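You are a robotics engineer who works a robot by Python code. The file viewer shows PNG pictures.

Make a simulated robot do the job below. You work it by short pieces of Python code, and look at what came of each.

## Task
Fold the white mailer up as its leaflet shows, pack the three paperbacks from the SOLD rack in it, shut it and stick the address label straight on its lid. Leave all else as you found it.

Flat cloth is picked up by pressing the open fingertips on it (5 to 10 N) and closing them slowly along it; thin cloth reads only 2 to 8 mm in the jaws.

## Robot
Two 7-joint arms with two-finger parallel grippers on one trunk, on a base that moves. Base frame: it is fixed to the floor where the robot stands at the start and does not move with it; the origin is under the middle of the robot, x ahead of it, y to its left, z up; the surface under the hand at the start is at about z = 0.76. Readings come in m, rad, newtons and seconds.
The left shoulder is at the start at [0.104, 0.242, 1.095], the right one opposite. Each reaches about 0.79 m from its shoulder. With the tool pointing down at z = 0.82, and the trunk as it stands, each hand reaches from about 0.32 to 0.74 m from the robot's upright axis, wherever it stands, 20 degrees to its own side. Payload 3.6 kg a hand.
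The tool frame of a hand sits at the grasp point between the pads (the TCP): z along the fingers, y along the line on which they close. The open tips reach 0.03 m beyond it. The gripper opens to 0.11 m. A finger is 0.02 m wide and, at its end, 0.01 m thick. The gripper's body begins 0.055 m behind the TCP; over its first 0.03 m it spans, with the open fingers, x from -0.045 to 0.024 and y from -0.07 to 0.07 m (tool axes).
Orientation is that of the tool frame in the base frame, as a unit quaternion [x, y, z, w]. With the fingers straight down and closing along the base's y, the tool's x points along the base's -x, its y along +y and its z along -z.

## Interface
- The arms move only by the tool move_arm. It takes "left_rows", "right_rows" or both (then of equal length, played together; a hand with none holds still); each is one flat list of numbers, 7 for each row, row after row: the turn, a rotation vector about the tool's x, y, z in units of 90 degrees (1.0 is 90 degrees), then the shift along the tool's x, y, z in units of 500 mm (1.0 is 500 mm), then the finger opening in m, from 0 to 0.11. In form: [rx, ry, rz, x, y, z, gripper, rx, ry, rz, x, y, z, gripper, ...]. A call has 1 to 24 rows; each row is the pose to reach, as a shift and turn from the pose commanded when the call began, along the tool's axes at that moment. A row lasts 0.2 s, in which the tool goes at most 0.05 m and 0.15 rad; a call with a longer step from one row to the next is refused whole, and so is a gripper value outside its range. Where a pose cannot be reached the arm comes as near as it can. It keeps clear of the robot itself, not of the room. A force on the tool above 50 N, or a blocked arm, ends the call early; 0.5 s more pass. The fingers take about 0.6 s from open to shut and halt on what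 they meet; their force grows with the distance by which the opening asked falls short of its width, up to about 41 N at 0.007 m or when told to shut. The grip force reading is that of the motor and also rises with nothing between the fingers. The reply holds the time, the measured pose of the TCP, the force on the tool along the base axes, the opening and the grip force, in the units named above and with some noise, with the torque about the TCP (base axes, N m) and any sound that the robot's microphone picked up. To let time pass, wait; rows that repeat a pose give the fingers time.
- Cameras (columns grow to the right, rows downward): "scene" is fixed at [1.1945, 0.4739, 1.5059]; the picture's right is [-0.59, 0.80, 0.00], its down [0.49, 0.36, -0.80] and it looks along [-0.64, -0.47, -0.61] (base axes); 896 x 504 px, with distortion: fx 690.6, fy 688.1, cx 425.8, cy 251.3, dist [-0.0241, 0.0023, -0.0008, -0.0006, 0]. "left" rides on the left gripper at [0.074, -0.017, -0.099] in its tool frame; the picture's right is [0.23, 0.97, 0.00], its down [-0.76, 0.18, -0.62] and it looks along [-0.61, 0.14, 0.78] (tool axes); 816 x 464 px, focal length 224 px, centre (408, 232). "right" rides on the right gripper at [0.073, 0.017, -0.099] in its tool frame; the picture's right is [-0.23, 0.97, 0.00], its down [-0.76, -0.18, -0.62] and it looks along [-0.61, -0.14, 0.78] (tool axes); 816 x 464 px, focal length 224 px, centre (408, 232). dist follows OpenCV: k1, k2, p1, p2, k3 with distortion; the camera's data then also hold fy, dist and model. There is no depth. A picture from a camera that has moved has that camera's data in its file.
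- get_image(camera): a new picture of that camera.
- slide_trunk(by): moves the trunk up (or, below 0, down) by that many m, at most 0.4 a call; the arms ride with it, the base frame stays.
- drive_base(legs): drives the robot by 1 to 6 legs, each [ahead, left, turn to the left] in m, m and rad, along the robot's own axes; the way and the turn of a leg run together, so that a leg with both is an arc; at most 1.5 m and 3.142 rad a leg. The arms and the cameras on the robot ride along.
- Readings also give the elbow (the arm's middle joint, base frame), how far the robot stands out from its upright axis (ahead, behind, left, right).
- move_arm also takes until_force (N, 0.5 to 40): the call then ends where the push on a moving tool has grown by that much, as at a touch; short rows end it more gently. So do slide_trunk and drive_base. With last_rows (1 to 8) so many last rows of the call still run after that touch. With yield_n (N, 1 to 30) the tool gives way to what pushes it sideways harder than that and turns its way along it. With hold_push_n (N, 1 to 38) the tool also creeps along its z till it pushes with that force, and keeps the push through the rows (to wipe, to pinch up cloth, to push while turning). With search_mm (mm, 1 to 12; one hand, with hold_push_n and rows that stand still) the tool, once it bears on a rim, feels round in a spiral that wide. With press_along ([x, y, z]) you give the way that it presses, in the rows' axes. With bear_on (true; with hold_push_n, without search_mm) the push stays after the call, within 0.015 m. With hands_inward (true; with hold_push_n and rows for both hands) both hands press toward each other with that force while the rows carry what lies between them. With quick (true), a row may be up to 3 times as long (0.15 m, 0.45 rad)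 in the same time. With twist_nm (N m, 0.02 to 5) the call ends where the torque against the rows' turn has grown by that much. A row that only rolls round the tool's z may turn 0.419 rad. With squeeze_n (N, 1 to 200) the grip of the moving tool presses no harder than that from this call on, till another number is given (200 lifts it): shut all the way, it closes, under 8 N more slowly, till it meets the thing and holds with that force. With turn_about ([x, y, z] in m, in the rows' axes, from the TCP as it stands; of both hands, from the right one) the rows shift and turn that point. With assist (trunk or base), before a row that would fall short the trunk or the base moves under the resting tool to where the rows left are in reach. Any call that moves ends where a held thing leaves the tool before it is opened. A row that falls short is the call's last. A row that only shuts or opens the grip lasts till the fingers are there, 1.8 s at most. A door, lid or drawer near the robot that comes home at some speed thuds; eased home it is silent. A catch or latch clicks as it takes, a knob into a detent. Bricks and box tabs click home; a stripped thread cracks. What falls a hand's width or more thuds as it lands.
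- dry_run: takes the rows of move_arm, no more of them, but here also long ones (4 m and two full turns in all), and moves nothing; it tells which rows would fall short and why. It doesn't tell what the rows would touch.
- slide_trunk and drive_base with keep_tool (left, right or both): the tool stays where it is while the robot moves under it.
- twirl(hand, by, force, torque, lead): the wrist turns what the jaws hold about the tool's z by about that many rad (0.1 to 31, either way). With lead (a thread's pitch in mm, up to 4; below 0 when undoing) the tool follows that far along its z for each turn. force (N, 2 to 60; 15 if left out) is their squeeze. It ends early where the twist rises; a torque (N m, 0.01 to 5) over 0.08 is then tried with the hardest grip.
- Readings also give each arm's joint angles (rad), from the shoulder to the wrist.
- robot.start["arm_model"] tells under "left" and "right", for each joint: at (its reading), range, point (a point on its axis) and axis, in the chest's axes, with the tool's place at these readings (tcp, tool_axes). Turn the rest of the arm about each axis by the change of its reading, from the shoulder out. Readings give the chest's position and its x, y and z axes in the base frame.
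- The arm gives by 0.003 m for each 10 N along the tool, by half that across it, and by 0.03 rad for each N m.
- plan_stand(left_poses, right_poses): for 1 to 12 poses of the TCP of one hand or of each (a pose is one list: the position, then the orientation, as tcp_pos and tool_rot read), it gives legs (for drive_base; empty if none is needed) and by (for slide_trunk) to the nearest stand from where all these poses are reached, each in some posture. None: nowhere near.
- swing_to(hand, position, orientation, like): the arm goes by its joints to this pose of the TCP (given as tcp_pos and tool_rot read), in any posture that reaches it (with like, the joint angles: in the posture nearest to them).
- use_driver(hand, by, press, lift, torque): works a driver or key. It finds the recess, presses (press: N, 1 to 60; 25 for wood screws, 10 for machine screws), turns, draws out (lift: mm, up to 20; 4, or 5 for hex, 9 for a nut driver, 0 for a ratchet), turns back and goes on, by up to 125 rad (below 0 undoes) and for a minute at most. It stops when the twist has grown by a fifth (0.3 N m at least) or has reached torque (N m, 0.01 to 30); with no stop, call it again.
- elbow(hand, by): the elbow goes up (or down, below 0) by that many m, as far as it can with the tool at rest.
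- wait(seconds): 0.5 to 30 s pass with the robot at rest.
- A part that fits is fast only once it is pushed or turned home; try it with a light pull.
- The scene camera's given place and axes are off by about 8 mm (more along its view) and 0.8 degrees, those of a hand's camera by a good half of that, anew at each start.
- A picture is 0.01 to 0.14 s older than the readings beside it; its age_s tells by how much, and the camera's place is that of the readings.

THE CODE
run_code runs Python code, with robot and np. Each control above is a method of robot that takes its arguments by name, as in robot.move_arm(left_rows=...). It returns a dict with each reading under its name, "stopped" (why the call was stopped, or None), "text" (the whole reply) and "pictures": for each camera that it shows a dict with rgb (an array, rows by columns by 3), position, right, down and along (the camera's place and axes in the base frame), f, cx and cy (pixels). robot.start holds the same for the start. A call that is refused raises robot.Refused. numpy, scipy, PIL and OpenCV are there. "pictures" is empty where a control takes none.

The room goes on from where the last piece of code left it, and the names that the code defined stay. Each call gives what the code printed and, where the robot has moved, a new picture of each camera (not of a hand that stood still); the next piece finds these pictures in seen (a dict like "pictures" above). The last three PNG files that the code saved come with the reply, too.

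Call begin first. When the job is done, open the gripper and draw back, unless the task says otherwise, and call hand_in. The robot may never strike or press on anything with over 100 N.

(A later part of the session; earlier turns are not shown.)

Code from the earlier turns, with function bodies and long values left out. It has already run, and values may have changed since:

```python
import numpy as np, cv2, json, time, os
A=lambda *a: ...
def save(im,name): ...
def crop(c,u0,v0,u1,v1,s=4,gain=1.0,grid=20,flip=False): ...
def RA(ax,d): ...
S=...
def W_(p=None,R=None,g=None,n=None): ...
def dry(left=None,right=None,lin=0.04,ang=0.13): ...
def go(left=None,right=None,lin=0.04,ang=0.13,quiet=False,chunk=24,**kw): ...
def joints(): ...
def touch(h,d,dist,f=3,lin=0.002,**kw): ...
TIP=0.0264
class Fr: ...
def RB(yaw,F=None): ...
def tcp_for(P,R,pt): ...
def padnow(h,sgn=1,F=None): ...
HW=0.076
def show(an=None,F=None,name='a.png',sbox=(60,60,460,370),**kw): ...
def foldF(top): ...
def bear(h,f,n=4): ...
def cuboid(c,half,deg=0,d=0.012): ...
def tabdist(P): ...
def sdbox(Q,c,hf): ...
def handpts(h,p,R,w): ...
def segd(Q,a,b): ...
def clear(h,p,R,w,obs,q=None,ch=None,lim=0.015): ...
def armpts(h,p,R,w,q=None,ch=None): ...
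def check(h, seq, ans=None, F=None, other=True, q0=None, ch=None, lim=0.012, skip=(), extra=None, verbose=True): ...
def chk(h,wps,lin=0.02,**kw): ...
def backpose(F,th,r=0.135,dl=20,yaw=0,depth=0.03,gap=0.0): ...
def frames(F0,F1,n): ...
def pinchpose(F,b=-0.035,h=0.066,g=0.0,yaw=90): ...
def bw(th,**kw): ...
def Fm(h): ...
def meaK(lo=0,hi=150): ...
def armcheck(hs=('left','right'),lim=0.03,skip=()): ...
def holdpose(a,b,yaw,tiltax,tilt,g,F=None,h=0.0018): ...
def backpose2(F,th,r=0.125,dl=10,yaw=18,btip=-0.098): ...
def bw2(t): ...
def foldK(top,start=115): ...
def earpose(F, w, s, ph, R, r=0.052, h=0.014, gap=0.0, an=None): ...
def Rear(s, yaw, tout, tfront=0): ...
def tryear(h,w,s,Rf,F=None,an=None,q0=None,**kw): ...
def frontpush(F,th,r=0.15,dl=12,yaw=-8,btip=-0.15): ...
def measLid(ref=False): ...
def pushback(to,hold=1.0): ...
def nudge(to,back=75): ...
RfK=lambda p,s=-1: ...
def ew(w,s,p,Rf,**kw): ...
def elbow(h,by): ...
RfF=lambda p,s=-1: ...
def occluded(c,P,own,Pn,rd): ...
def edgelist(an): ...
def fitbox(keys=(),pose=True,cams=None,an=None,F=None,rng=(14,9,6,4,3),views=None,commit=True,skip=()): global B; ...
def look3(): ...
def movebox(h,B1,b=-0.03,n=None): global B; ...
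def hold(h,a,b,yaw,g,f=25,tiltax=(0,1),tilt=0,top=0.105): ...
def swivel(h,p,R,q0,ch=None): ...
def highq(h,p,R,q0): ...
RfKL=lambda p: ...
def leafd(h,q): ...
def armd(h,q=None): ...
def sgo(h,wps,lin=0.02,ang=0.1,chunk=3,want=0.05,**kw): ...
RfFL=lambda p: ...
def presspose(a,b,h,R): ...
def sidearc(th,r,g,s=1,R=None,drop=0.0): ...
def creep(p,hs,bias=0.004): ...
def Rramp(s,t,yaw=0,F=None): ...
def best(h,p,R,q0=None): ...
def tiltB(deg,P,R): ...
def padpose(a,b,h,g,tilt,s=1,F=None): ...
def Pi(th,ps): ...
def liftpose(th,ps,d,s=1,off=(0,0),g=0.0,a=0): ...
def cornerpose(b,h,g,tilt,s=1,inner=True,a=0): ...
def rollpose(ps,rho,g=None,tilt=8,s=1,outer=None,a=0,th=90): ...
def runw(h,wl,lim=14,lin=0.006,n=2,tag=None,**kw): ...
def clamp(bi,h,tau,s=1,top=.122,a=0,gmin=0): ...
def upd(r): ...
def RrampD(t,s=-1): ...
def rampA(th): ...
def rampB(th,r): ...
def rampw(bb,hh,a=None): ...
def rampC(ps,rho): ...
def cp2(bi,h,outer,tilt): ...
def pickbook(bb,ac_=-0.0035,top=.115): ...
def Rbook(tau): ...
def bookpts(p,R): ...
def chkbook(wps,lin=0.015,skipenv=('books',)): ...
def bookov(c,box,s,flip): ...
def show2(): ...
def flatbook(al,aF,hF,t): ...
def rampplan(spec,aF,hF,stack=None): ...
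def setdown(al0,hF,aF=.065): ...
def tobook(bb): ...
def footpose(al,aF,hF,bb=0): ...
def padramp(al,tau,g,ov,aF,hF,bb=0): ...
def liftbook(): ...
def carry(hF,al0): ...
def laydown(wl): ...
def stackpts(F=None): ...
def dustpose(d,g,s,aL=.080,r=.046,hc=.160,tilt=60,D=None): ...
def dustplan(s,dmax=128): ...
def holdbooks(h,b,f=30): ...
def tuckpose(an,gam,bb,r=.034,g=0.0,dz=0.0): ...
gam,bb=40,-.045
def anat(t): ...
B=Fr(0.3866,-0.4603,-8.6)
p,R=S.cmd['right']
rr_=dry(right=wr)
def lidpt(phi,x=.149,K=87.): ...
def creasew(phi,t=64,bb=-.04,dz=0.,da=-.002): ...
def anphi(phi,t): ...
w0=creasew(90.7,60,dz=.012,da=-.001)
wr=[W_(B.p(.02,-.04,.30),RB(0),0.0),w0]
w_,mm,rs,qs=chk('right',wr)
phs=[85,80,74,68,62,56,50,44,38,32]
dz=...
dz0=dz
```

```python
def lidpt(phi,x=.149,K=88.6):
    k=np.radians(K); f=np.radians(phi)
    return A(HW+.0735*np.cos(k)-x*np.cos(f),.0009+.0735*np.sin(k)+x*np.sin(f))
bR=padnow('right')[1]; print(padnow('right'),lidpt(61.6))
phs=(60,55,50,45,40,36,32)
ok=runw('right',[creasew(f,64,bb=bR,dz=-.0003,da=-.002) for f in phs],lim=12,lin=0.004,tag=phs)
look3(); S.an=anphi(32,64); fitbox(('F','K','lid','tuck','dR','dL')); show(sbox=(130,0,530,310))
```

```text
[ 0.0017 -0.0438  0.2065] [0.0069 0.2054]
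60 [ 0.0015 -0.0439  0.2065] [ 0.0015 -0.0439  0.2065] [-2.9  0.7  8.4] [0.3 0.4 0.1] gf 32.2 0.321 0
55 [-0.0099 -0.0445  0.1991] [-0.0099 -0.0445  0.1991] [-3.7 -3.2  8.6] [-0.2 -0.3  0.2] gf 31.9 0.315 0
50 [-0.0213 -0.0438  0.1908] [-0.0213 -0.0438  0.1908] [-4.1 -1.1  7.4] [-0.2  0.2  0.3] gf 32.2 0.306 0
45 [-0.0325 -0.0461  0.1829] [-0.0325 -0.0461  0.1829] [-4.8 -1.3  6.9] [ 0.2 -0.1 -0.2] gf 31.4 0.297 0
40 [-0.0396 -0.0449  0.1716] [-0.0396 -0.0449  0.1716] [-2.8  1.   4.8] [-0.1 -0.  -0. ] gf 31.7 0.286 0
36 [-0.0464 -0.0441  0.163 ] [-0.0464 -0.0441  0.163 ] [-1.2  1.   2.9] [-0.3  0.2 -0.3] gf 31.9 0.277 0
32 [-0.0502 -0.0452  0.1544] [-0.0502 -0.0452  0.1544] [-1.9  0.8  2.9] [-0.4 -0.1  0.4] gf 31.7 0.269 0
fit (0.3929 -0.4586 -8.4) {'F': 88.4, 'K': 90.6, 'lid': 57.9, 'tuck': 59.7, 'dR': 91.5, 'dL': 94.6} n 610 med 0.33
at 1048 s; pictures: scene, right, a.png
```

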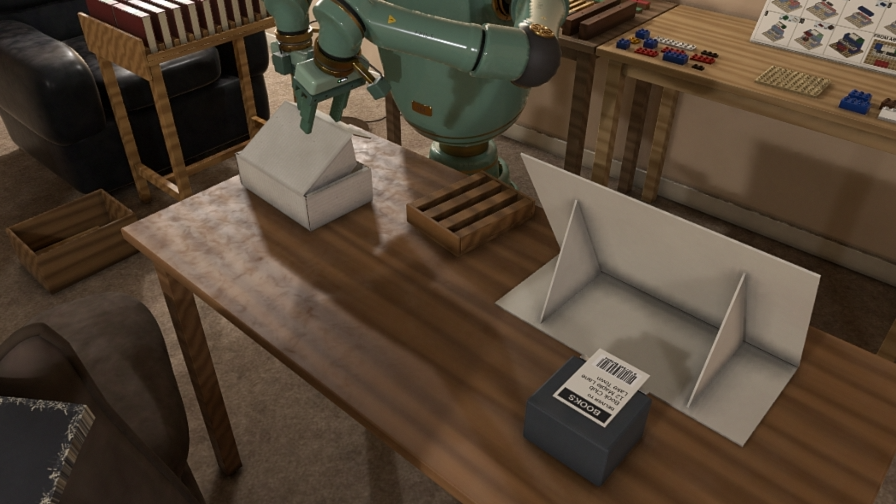

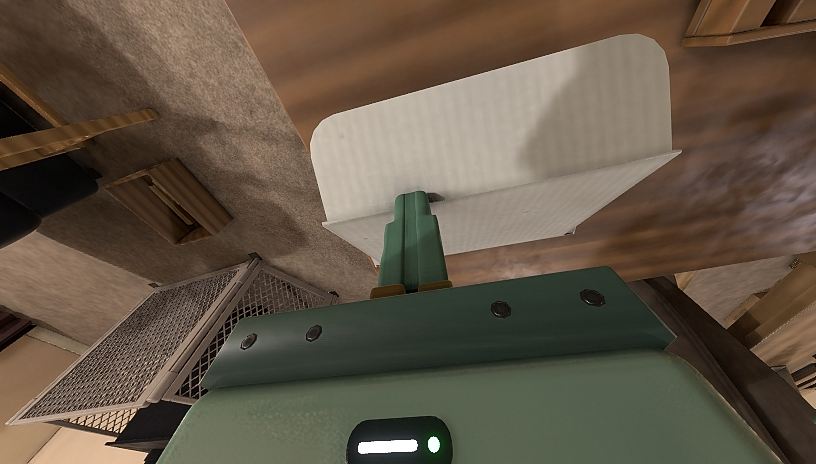

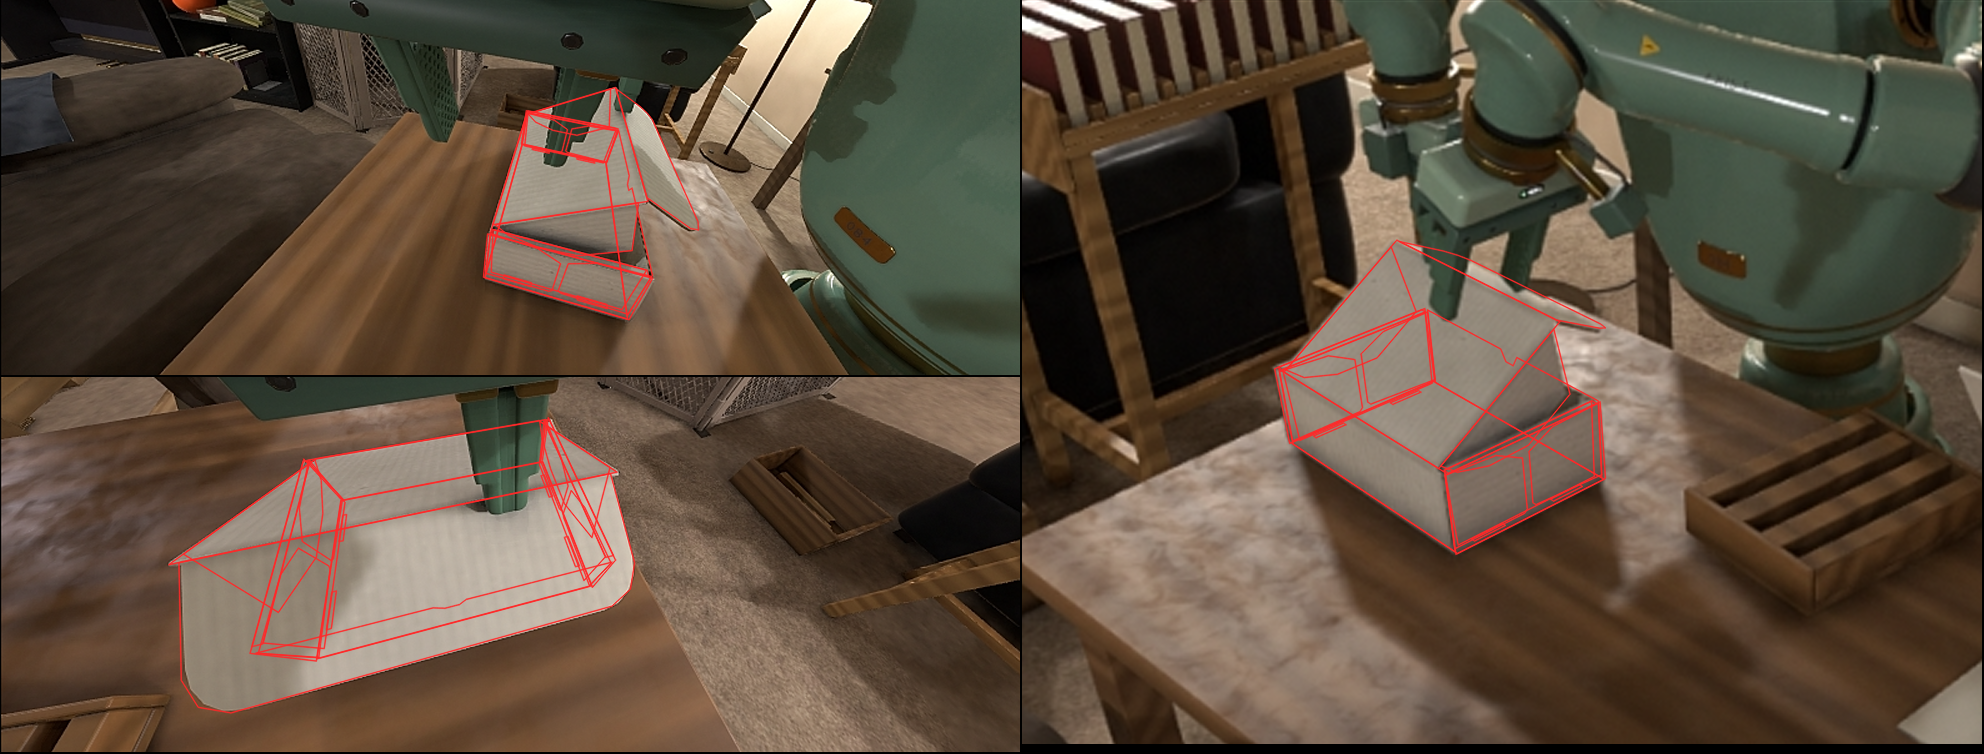

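```python
def lidfinger(phi,x,bb=.075,dz=0.,K=90.3,yaw=-90):
    q=lidpt(phi,x,K); f=np.radians(phi)
    return W_(B.p(q[0]+.001*np.sin(f)+.0095,bb,q[1]+.001*np.cos(f)+dz+TIP),RB(yaw),0.0)
wl=[W_(B.p(.045,.14,.21),RB(-90),0.0),lidfinger(31.5,.055,dz=.03),lidfinger(31.5,.055,dz=.006)]
w_,mm,rs,qs=chk('left',wl); rr_=dry(left=wl)
assert w_<.003 and all(v[0]>.003 for v in rs.values()) and 'short' not in rr_['text']
sgo('left',wl,lin=0.02,chunk=4,want=0)
print(Fm('right'))
for dz in (.003,.001,0,-.001,-.002,-.003):
    runw('left',[lidfinger(31.5,.055,dz=dz)],tag=[dz],n=3)
    if Fm('left')[2]>2.0: break
dzL=dz
look3(); fitbox(('F','K','lid','tuck')); show(sbox=(130,0,530,310)); armcheck()
```

```text
left ik 0.000 margin 0.48 | tip-/lid 6@10, tip+/lid 11@10
dry: every row is in reach
arm clearance 122 138 143
L p [ 0.4427 -0.3892  0.8998] z [-0.    0.01 -1.  ] y [ 0.99 -0.14 -0.  ] F [-0.4, -1.1, 0.1] w 0.0001 gf 30.1
[-0.9  0.1  1.4]
0.003 [0.0394 0.076  0.1068] [0.0395 0.076  0.1068] [ 0.1 -0.3 -0. ] [-0.7  0.1  1.6] gf 30.5 0.143 0
0.001 [0.0402 0.0759 0.1038] [0.0403 0.0759 0.1038] [ 0.1 -0.  -0.3] [-0.3  0.2  1.3] gf 29.9 0.142 0
0 [0.0403 0.0759 0.1039] [0.0404 0.0759 0.1039] [0.  0.2 0.4] [-0.3 -0.   1. ] gf 30.9 0.142 0
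-0.001 [0.0399 0.0748 0.1042] [0.04   0.0748 0.1042] [0.2 0.8 1.3] [-0.4 -0.1  0.9] gf 30.4 0.143 0
-0.002 [0.0396 0.0748 0.1038] [0.0397 0.0748 0.1038] [ 0.1 -0.5  3. ] [-0.  -0.1  0.5] gf 30.5 0.142 0
fit (0.3944 -0.4588 -8.9) {'F': 87.9, 'K': 91.7, 'lid': 56.7, 'tuck': 59.5} n 512 med 0.40
  left [ 1.66  0.28 -1.53  1.47  2.08 -1.91  0.16] body/other 18, fin-/lid 20, wrist/other 23, fin+/lid 29, fore/other 29
  right [ 2.    0.44 -1.79  1.95  2.22 -1.66  2.06] rail/other 18, body/other 23, fin-/tuck 26, fin-/lid 26, fin+/tuck 26, fin+/lid 26
at 1057 s; pictures: scene, left, a.png
```

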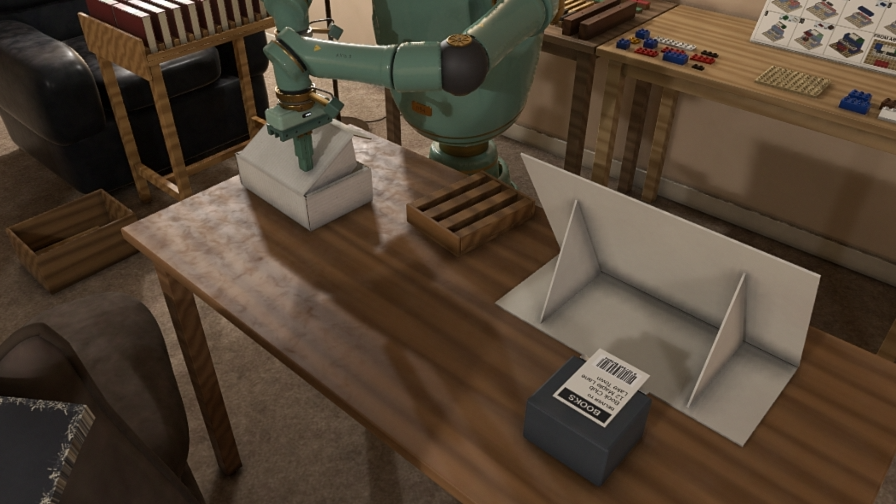

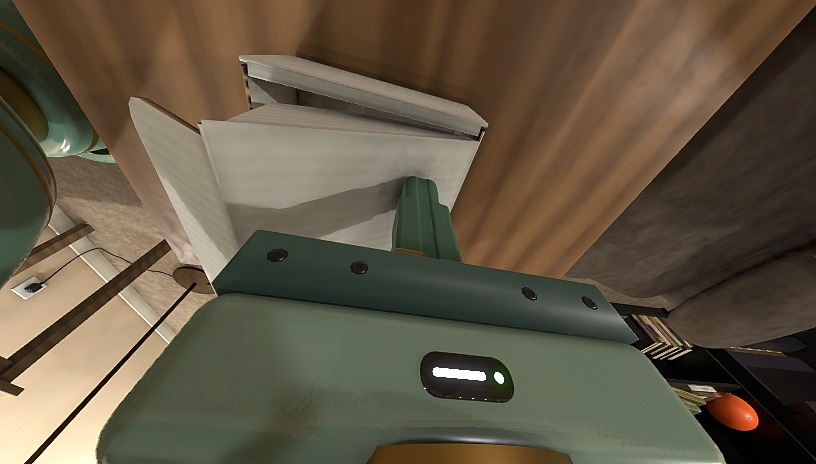

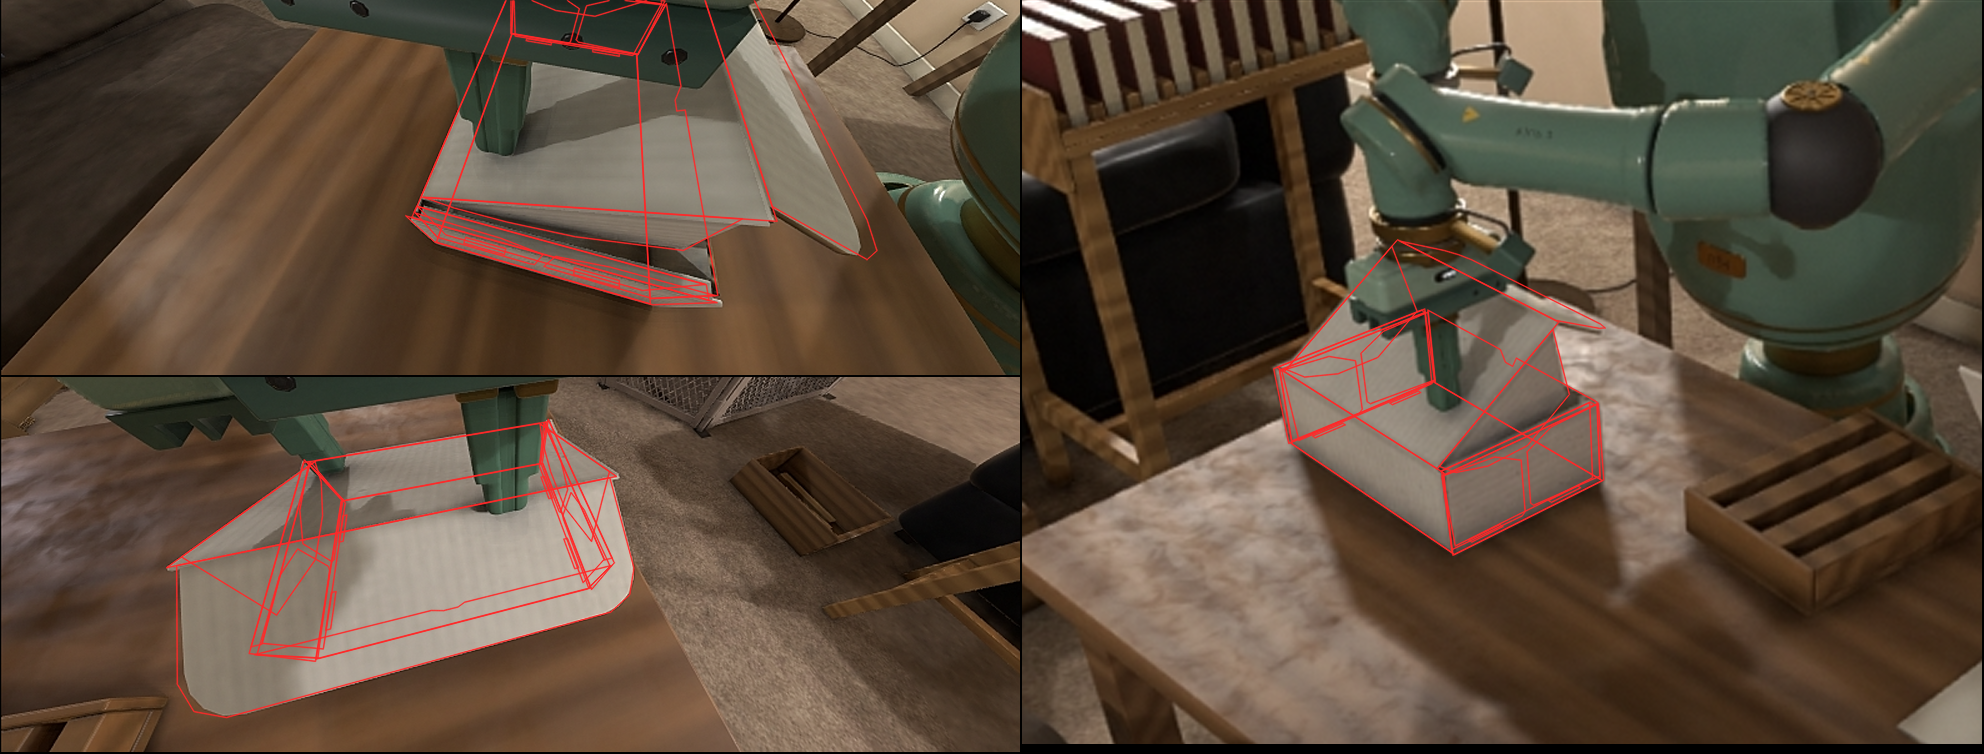

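```python
B=Fr(0.3929,-0.4586,-8.4); S.an.update(K=90.5,lid=58,F=88.4,tuck=62)
Rt=RA(B.v(0,1),-10)@RB(0); print((Rt[:,2]@B.R).round(3))
def tuckpush(phi,t,r=.047,bb=-.035,off=0.):
    q=lidpt(phi,.149,90.3); be=np.radians(t-phi)
    P=q+r*A(-np.cos(be),-np.sin(be))+(.001+off)*A(-np.sin(be),np.cos(be))
    return W_(tcp_for(B.p(P[0],bb,P[1]),Rt,A(-.01,0,TIP)),Rt,0.0)
wr=[W_(S.cmd['right'][0]+A(0,0,.012)),tuckpush(31.5,60,r=.03,off=.016),tuckpush(31.5,60,off=.008)]
ts=(64,72,80,88,95,100,104); wt=[tuckpush(31.5,t) for t in ts]
chk('right',wr); check('right',[(w['p'],w['R'],0) for w in wt],[dict(S.an,tuck=t) for t in ts],skip=[(n,'tuck') for n in('tip+','tip-')])
runw('right',wr,lin=0.008)
ok=runw('right',wt,lim=10,lin=0.004,tag=ts)
look3(); a1,F1=fitbox(('F','K','lid','tuck'),an=dict(S.an,tuck=102),commit=False); show(an=a1,F=F1,sbox=(130,0,530,310))
save(crop(S.c['left'],120,0,520,260,3,1.2,0,True),'b.png')
```

```text
[ 0.174 -0.    -0.985]
right ik 0.000 margin 0.28 | tip+/tuck 11@4, tip-/tuck 11@4, tip+/lid 11@1, tip-/lid 11@1
right ik 0.000 margin 0.30 | 
0 [-0.051  -0.0468  0.1649] [-0.051  -0.0468  0.1649] [ 0.6 -0.3 -0.3] [ 0.5 -1.1  2.8] gf 32.0 0.280 0
1 [-0.095  -0.0348  0.1509] [-0.095  -0.0348  0.1509] [-0.1  0.4 -0.1] [ 0.4 -1.5  3.2] gf 32.3 0.275 0
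2 [-0.108  -0.0348  0.1339] [-0.108  -0.0348  0.1339] [-0.2 -0.1  0.1] [ 0.1 -1.5  2.6] gf 31.8 0.263 0
64 [-0.1033 -0.0359  0.1246] [-0.1033 -0.0359  0.1246] [-0.2  0.1  0.7] [ 0.  -1.   2.3] gf 31.8 0.252 0
72 [-0.0987 -0.0359  0.121 ] [-0.0987 -0.0359  0.121 ] [-1.  -0.2  0.6] [-0.2 -1.1  1.3] gf 31.8 0.246 0
80 [-0.0946 -0.0358  0.1141] [-0.0946 -0.0358  0.1141] [-2.1 -0.6  1.6] [0.3 0.1 0.5] gf 31.9 0.241 0
88 [-0.0885 -0.0364  0.1127] [-0.0885 -0.0364  0.1127] [-2.4 -1.2  1.6] [ 0.5  0.3 -0.4] gf 31.3 0.236 0
95 [-0.0842 -0.0353  0.1087] [-0.0842 -0.0353  0.1087] [-1.4 -0.8  1.4] [-0.2  0.  -0.3] gf 31.7 0.231 0
100 [-0.0806 -0.0365  0.1067] [-0.0806 -0.0365  0.1067] [-2.4 -0.2  1.3] [ 0.  -0.4 -0.1] gf 31.5 0.228 0
104 [-0.0772 -0.0369  0.1054] [-0.0772 -0.0369  0.1054] [-2.8 -0.1  2. ] [-0.2  0.5  0.5] gf 31.3 0.227 0
fit (0.4022 -0.4587 -6.3) {'F': 75.2, 'K': 89.5, 'lid': 68.0, 'tuck': 78.4} n 518 med 0.50
at 1067 s; pictures: scene, right, a.png, b.png
```

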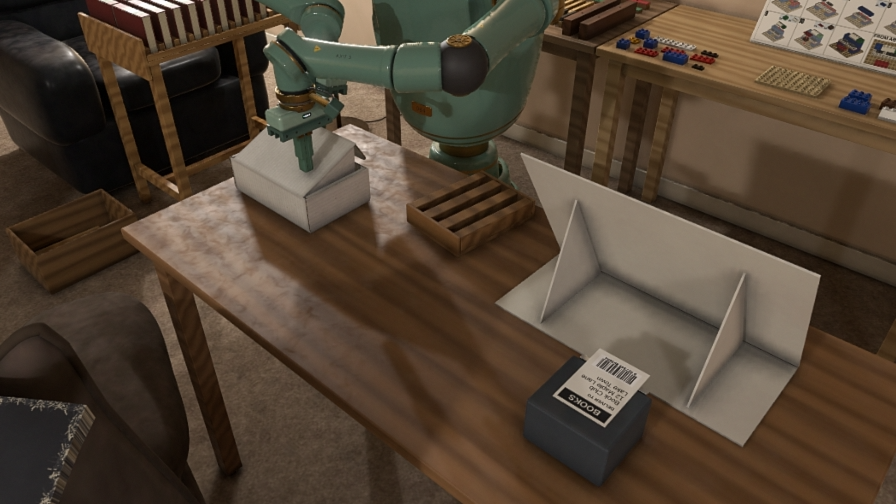

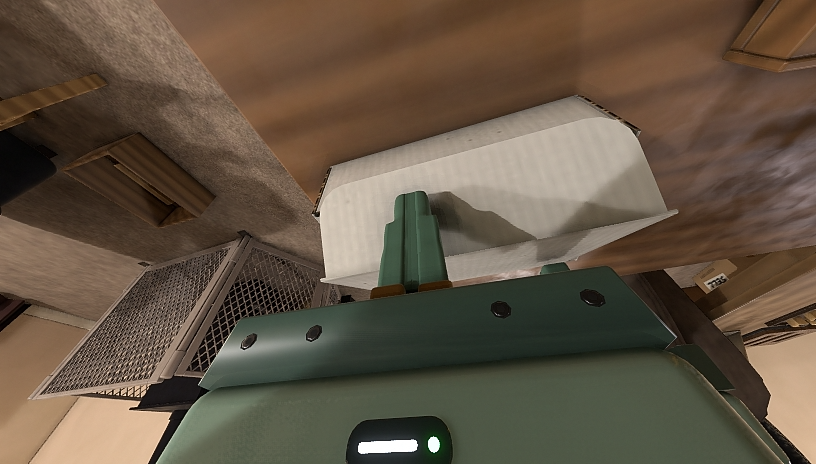

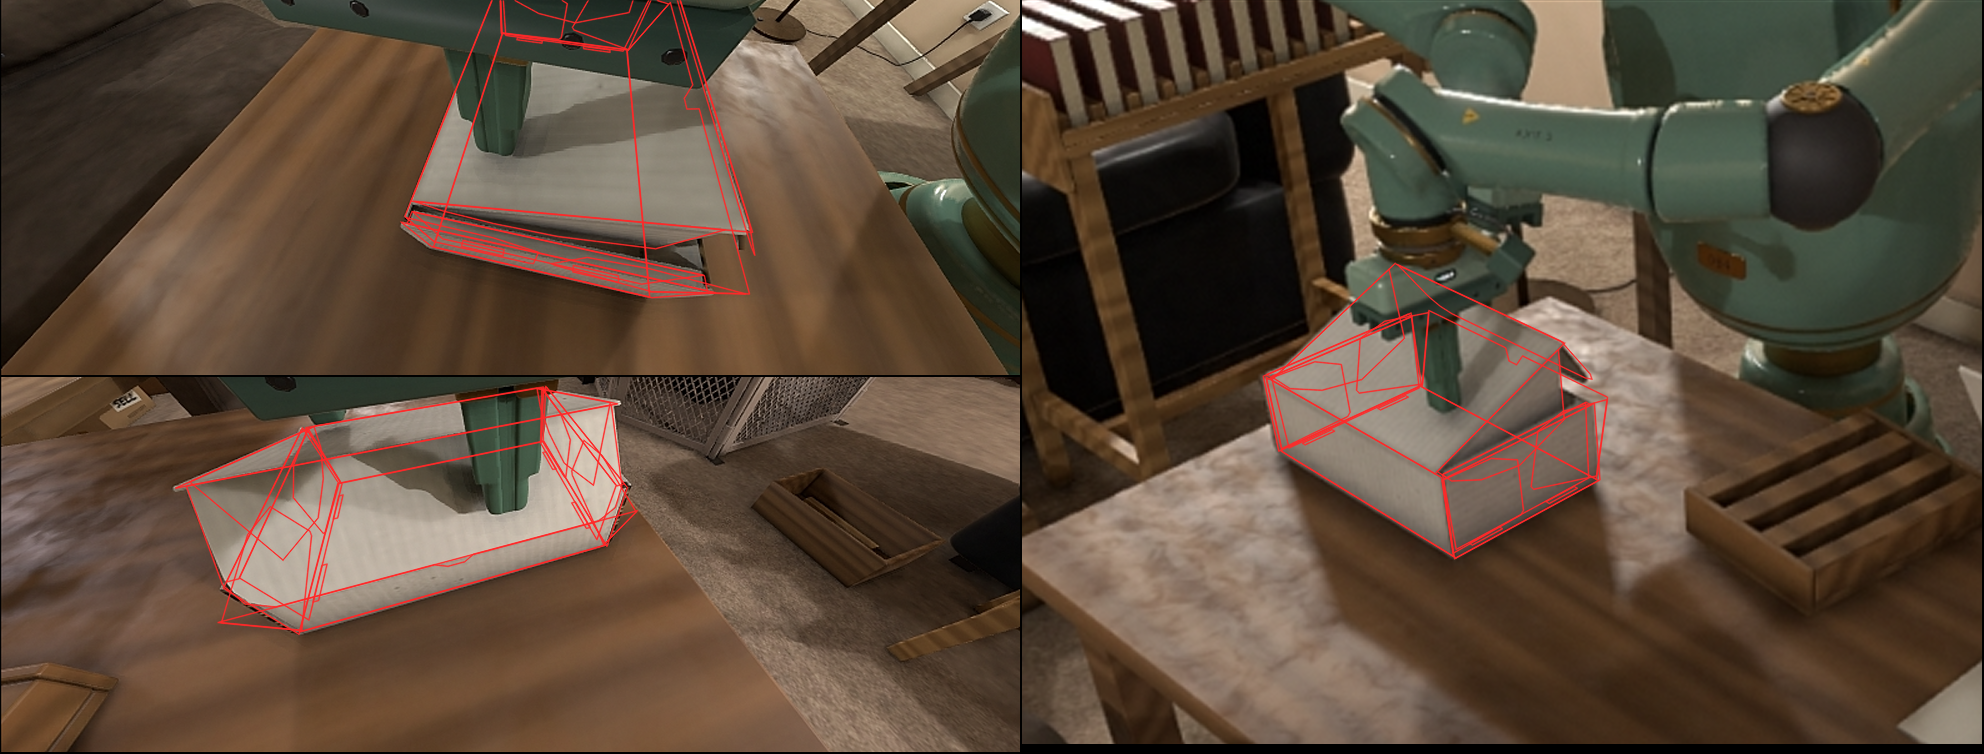

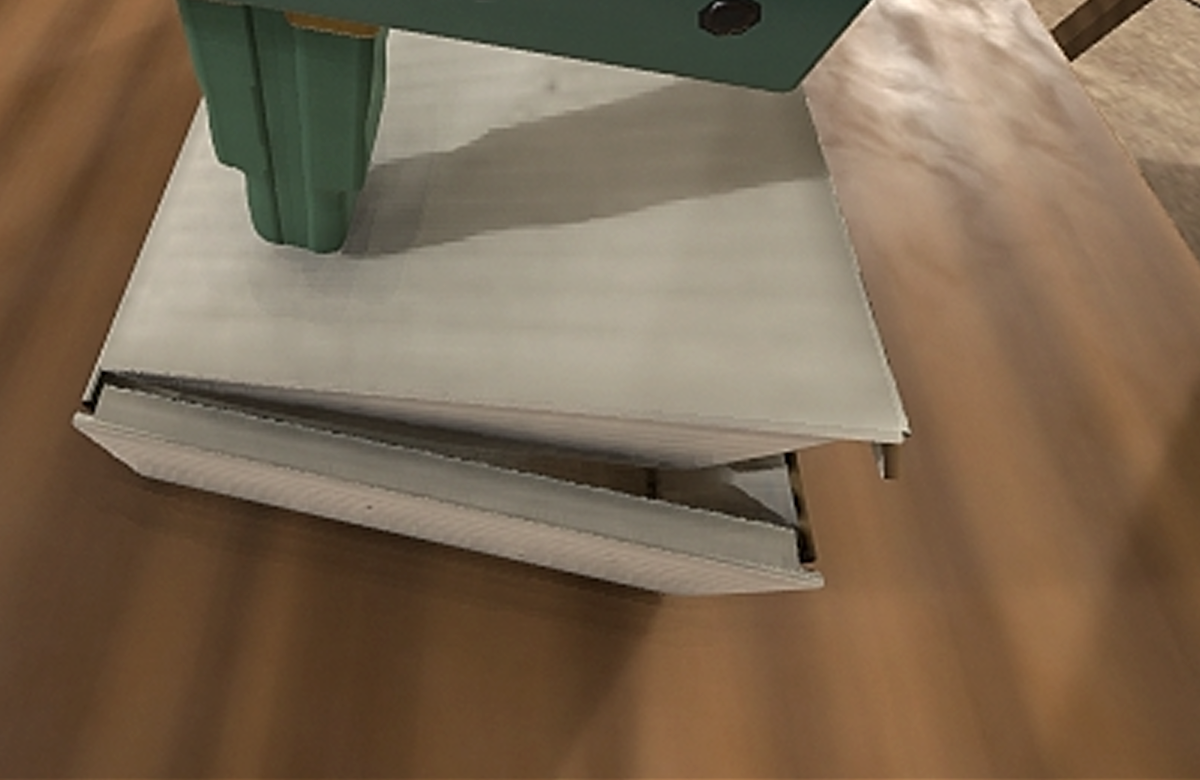

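```python
import inspect
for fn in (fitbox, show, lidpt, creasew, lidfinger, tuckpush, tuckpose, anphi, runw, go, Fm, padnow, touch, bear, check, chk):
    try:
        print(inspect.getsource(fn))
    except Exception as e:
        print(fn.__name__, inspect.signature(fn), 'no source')
print(S.an); print(a1); print(F1.o,F1.deg)
look3()
```

```text
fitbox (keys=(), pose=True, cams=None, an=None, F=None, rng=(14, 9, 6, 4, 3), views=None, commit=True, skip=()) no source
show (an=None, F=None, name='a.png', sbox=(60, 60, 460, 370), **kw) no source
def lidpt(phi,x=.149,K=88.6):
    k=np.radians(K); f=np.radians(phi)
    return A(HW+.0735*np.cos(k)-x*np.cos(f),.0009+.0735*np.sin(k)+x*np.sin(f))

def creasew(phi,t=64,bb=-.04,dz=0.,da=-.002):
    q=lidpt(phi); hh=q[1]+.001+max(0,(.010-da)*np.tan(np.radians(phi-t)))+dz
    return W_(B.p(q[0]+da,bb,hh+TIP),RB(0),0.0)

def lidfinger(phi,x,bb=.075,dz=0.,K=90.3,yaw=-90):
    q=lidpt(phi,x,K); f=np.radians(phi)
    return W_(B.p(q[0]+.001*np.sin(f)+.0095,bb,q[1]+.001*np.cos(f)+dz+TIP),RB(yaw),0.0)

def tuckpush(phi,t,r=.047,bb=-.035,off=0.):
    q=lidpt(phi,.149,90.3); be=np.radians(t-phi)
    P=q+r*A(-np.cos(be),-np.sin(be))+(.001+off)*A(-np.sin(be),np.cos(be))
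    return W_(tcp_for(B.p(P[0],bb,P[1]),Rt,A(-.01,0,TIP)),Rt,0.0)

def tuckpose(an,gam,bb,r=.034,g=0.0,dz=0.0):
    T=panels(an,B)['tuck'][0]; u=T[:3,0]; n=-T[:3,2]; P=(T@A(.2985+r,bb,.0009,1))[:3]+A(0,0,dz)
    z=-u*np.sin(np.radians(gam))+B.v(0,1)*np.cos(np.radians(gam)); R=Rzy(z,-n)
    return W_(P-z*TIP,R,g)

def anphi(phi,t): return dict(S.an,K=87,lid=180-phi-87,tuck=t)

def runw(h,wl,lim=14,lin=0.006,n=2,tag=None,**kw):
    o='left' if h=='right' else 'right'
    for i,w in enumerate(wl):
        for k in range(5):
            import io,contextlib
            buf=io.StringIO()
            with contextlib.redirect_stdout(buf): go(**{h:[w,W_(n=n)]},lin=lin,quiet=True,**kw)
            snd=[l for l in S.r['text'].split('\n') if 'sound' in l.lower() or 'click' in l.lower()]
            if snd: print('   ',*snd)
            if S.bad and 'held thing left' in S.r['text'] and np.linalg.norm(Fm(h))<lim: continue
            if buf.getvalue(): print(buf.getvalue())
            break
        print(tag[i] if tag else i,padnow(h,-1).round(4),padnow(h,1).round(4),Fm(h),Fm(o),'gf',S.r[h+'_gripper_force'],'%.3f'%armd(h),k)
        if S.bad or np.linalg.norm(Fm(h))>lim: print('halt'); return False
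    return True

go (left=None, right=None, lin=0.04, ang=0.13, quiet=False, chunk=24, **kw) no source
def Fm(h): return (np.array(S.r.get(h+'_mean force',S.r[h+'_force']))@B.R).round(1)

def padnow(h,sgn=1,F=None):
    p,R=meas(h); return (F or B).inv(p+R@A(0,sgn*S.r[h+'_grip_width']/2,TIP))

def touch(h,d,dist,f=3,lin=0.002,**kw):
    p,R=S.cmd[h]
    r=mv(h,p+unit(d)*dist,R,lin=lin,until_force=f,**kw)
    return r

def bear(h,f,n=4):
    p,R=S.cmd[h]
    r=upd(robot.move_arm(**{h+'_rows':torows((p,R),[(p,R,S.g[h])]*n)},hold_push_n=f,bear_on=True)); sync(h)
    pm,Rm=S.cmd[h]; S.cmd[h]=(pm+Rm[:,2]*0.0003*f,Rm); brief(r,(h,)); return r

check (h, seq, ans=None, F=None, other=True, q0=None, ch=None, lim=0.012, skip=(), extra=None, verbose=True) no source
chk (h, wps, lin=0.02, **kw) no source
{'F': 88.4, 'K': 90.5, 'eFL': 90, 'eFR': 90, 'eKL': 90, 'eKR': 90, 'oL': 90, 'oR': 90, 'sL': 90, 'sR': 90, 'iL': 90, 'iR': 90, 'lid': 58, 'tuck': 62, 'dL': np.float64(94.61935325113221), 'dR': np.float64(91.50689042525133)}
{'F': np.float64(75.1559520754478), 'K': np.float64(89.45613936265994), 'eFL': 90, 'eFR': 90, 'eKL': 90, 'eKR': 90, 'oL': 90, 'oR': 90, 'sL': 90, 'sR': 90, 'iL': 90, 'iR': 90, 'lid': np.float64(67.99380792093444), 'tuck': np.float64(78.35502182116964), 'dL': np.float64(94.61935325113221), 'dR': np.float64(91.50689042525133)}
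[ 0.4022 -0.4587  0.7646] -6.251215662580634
at 1067 s; pictures: none, as the robot has not moved
```

```python
out_=fitbox(('K','lid','tuck'),an=dict(a1,F=88.4),F=F1)
print(B.o,B.deg,S.an)
show(sbox=(130,0,530,310))
save(S.c['left']['rgb'] if isinstance(S.c['left'],dict) else S.c['left'],'l.png') if False else None
print(type(S.c['left']), S.c['left'].keys() if isinstance(S.c['left'],dict) else '')
print(padnow('left'),padnow('right'),Fm('left'),Fm('right'))
```

```text
fit (0.4022 -0.4586 -6.4) {'K': 89.5, 'lid': 67.9, 'tuck': 78.4} n 511 med 0.47
[ 0.4022 -0.4586  0.7646] -6.3903235835727035 {'F': 88.4, 'K': np.float64(89.48865503597199), 'eFL': 90, 'eFR': 90, 'eKL': 90, 'eKR': 90, 'oL': 90, 'oR': 90, 'sL': 90, 'sR': 90, 'iL': 90, 'iR': 90, 'lid': np.float64(67.93502545879508), 'tuck': np.float64(78.40317179656677), 'dL': np.float64(94.61935325113221), 'dR': np.float64(91.50689042525133)}
<class 'dict'> dict_keys(['position', 'right', 'down', 'along', 'f', 'cx', 'cy', 'age_s', 'rgb'])
[0.0326 0.074  0.1015] [-0.0877 -0.0352  0.1054] [-0.2  0.5  0.5] [-2.8 -0.   2. ]
at 1067 s; pictures: a.png
```

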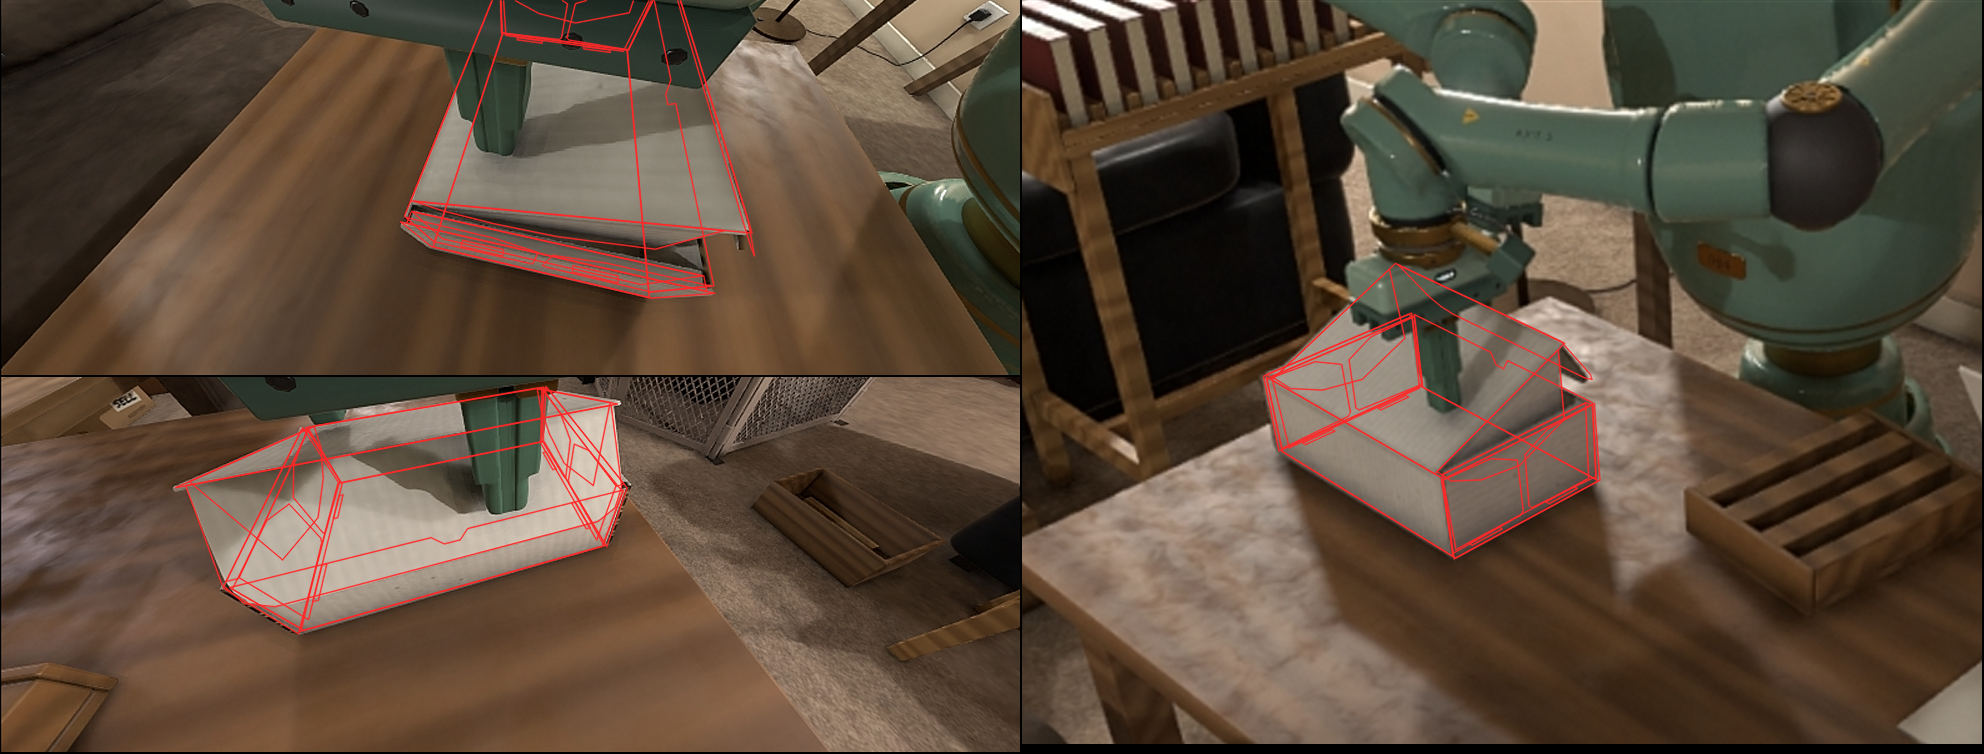

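```python
print(np.round(Rt.T@B.R,3))
def Rsh(tau): return RA(B.v(0,1),-tau)@RB(0)
print((Rsh(10)[:,2]@B.R).round(3),(Rt[:,2]@B.R).round(3))
def shoe(ac,hc,bb=.04,tau=18):
    R=Rsh(tau); return W_(tcp_for(B.p(ac,bb,hc),R,A(-.01,0,TIP)),R,0.0)
wl=lidfinger(31.5,.055,dz=-.001,K=89.5)
print(B.inv(wl['p']) if isinstance(wl,dict) else wl)
```

```text
[[-0.984  0.035 -0.174]
 [ 0.035  0.999 -0.   ]
 [ 0.174 -0.006 -0.985]]
[ 0.174 -0.    -0.985] [ 0.174 -0.006 -0.985]
[0.0398 0.075  0.1294]
at 1067 s; pictures: none, as the robot has not moved
```

```python
path=[shoe(-.095,.112,-.035,10),shoe(-.125,.118,-.035,10),shoe(-.135,.10,0.0,15),shoe(-.135,.082,.04,18),shoe(-.10,.082),shoe(-.070,.082)]
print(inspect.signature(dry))
try:
    print(dry(right=path))
except Exception as e: print('ERR',e)
chk('right',path,skip=('lid','tuck'))
print(armcheck())
```

```text
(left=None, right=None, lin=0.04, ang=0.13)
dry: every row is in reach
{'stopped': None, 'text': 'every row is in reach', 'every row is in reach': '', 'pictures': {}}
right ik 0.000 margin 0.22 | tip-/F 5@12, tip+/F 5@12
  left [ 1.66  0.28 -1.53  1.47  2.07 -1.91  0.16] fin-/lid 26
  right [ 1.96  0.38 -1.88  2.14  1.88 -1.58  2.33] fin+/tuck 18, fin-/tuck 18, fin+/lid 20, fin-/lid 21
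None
at 1067 s; pictures: scene
```

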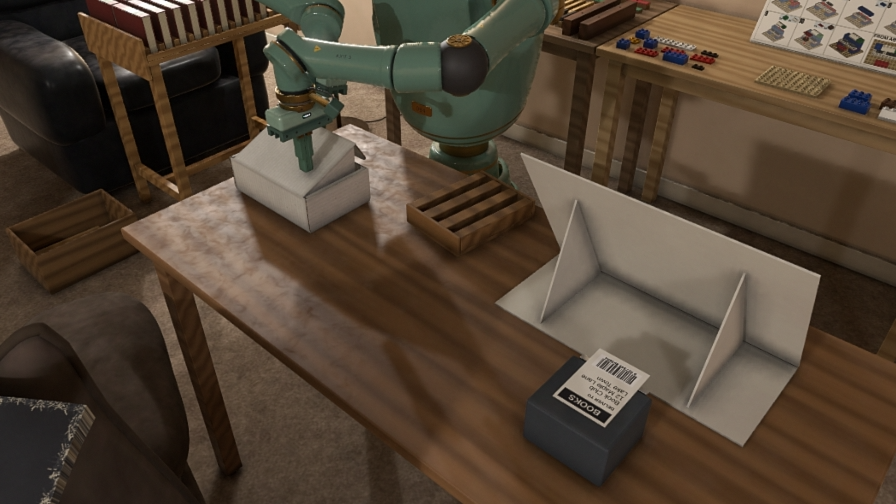

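```python
go(left=[wl],lin=.006,quiet=True)
ok=runw('right',[shoe(-.088,.111,-.035,10),shoe(-.100,.115,-.035,10),shoe(-.125,.118,-.035,10)],lin=.005)
look3(); fitbox(('K','lid','tuck'),an=dict(S.an,lid=59,tuck=63)); show(sbox=(130,0,530,310))
print(padnow('left'),Fm('left'))
```

```text
0 [-0.098  -0.0352  0.1083] [-0.098  -0.0352  0.1083] [-0.9  0.3  0.4] [-0.1  0.2 -0.3] gf 31.9 0.233 0
1 [-0.1092 -0.0346  0.1129] [-0.1092 -0.0346  0.1129] [-0.2  0.   0.4] [ 0.3 -0.1  0.1] gf 31.5 0.240 0
2 [-0.1343 -0.0345  0.1154] [-0.1343 -0.0345  0.1154] [0.3 0.2 0.2] [ 1.2 -0.2  0.5] gf 32.0 0.252 0
fit (0.4009 -0.4608 -6.3) {'K': 89.0, 'lid': 59.2, 'tuck': 61.4} n 535 med 0.45
[0.0425 0.0787 0.102 ] [ 1.2 -0.2  0.5]
at 1072 s; pictures: scene, right, left, a.png
```

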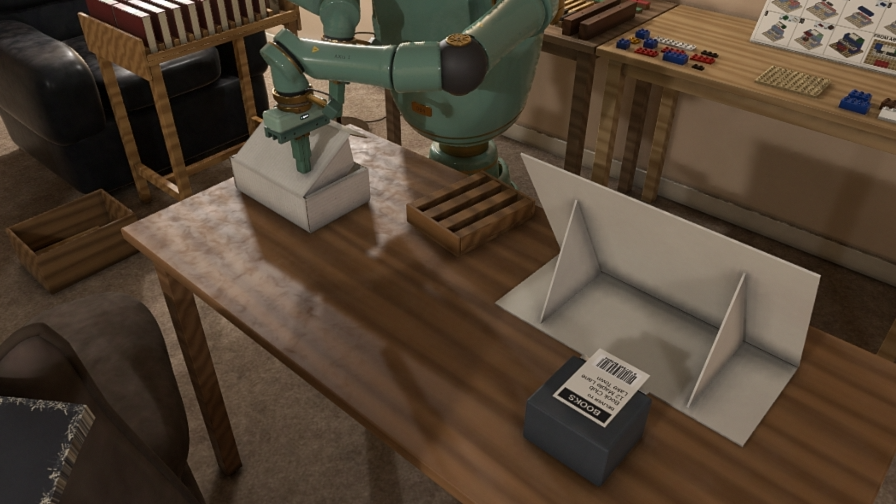

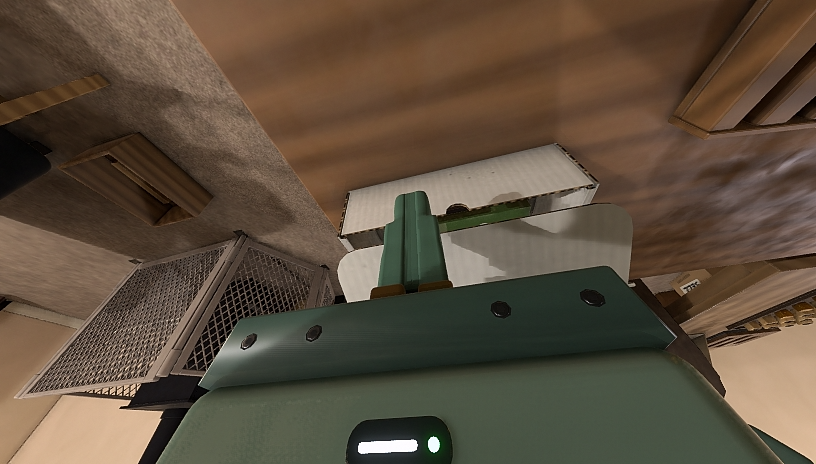

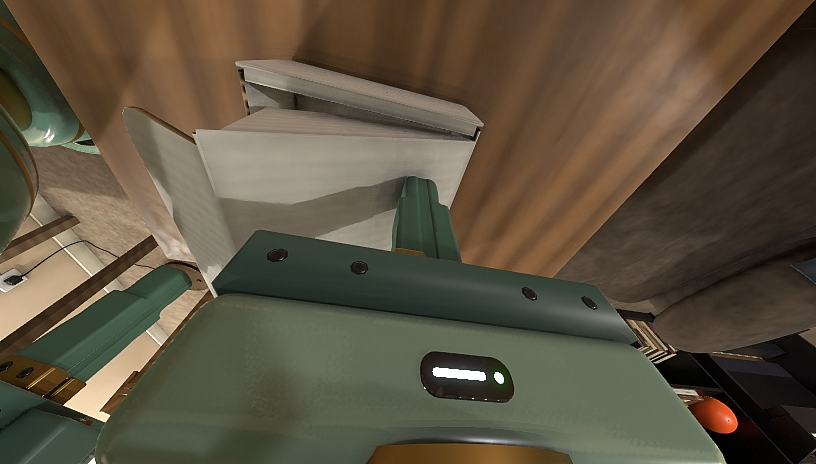

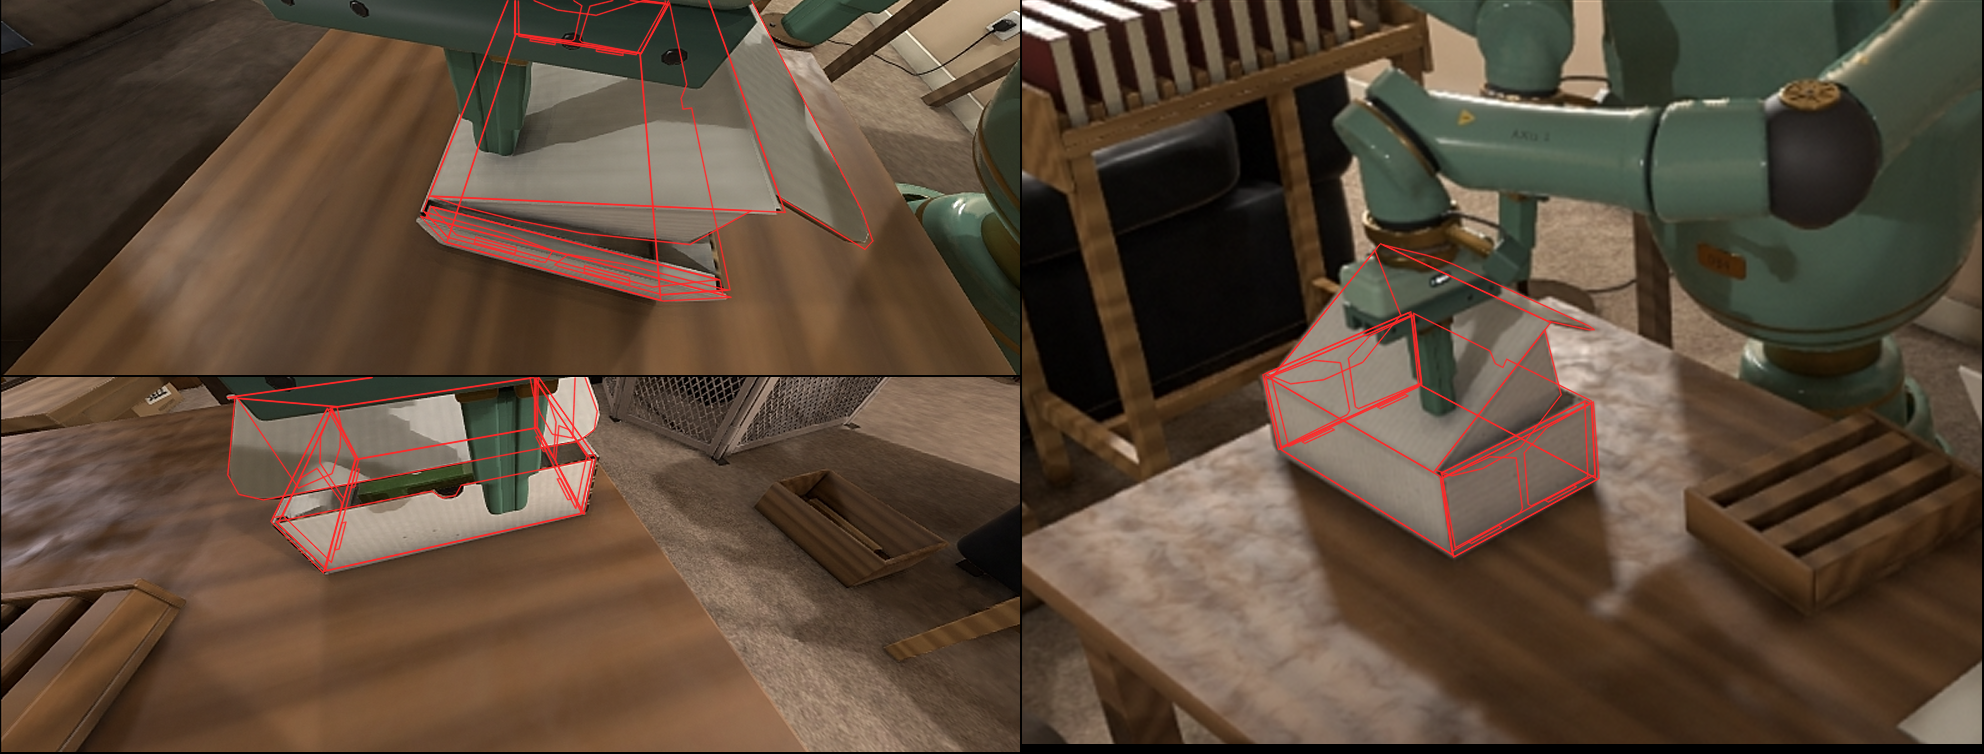

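```python
go(right=[shoe(-.135,.10,0.0,15),shoe(-.13,.082,.04,18)],lin=.02,quiet=True)
ok=runw('right',[shoe(a_,.082) for a_ in (-.11,-.10,-.092,-.085)],lin=.005,lim=9)
look3(); fitbox(('K','lid','tuck'),an=dict(S.an,tuck=88),commit=False) ; 
```

```text
0 [-0.1199  0.0405  0.0782] [-0.1199  0.0405  0.0782] [ 0.1  0.4 -0. ] [0.2 0.4 1. ] gf 31.9 0.220 0
1 [-0.1092  0.0392  0.0772] [-0.1092  0.0392  0.0772] [0.4 0.  0.2] [0.1 0.5 1.1] gf 31.9 0.214 0
2 [-0.1011  0.0388  0.0766] [-0.1011  0.0388  0.0766] [-2.1  0.3 -0.7] [2.7 0.5 2.7] gf 31.2 0.212 0
3 [-0.0952  0.0398  0.0785] [-0.0952  0.0398  0.0785] [-3.4  0.6 -1.2] [5.5 0.  5.8] gf 31.5 0.209 0
fit (0.4013 -0.4601 -6.4) {'K': 89.7, 'lid': 55.2, 'tuck': 98.1} n 559 med 0.55
at 1078 s; pictures: scene, right
```

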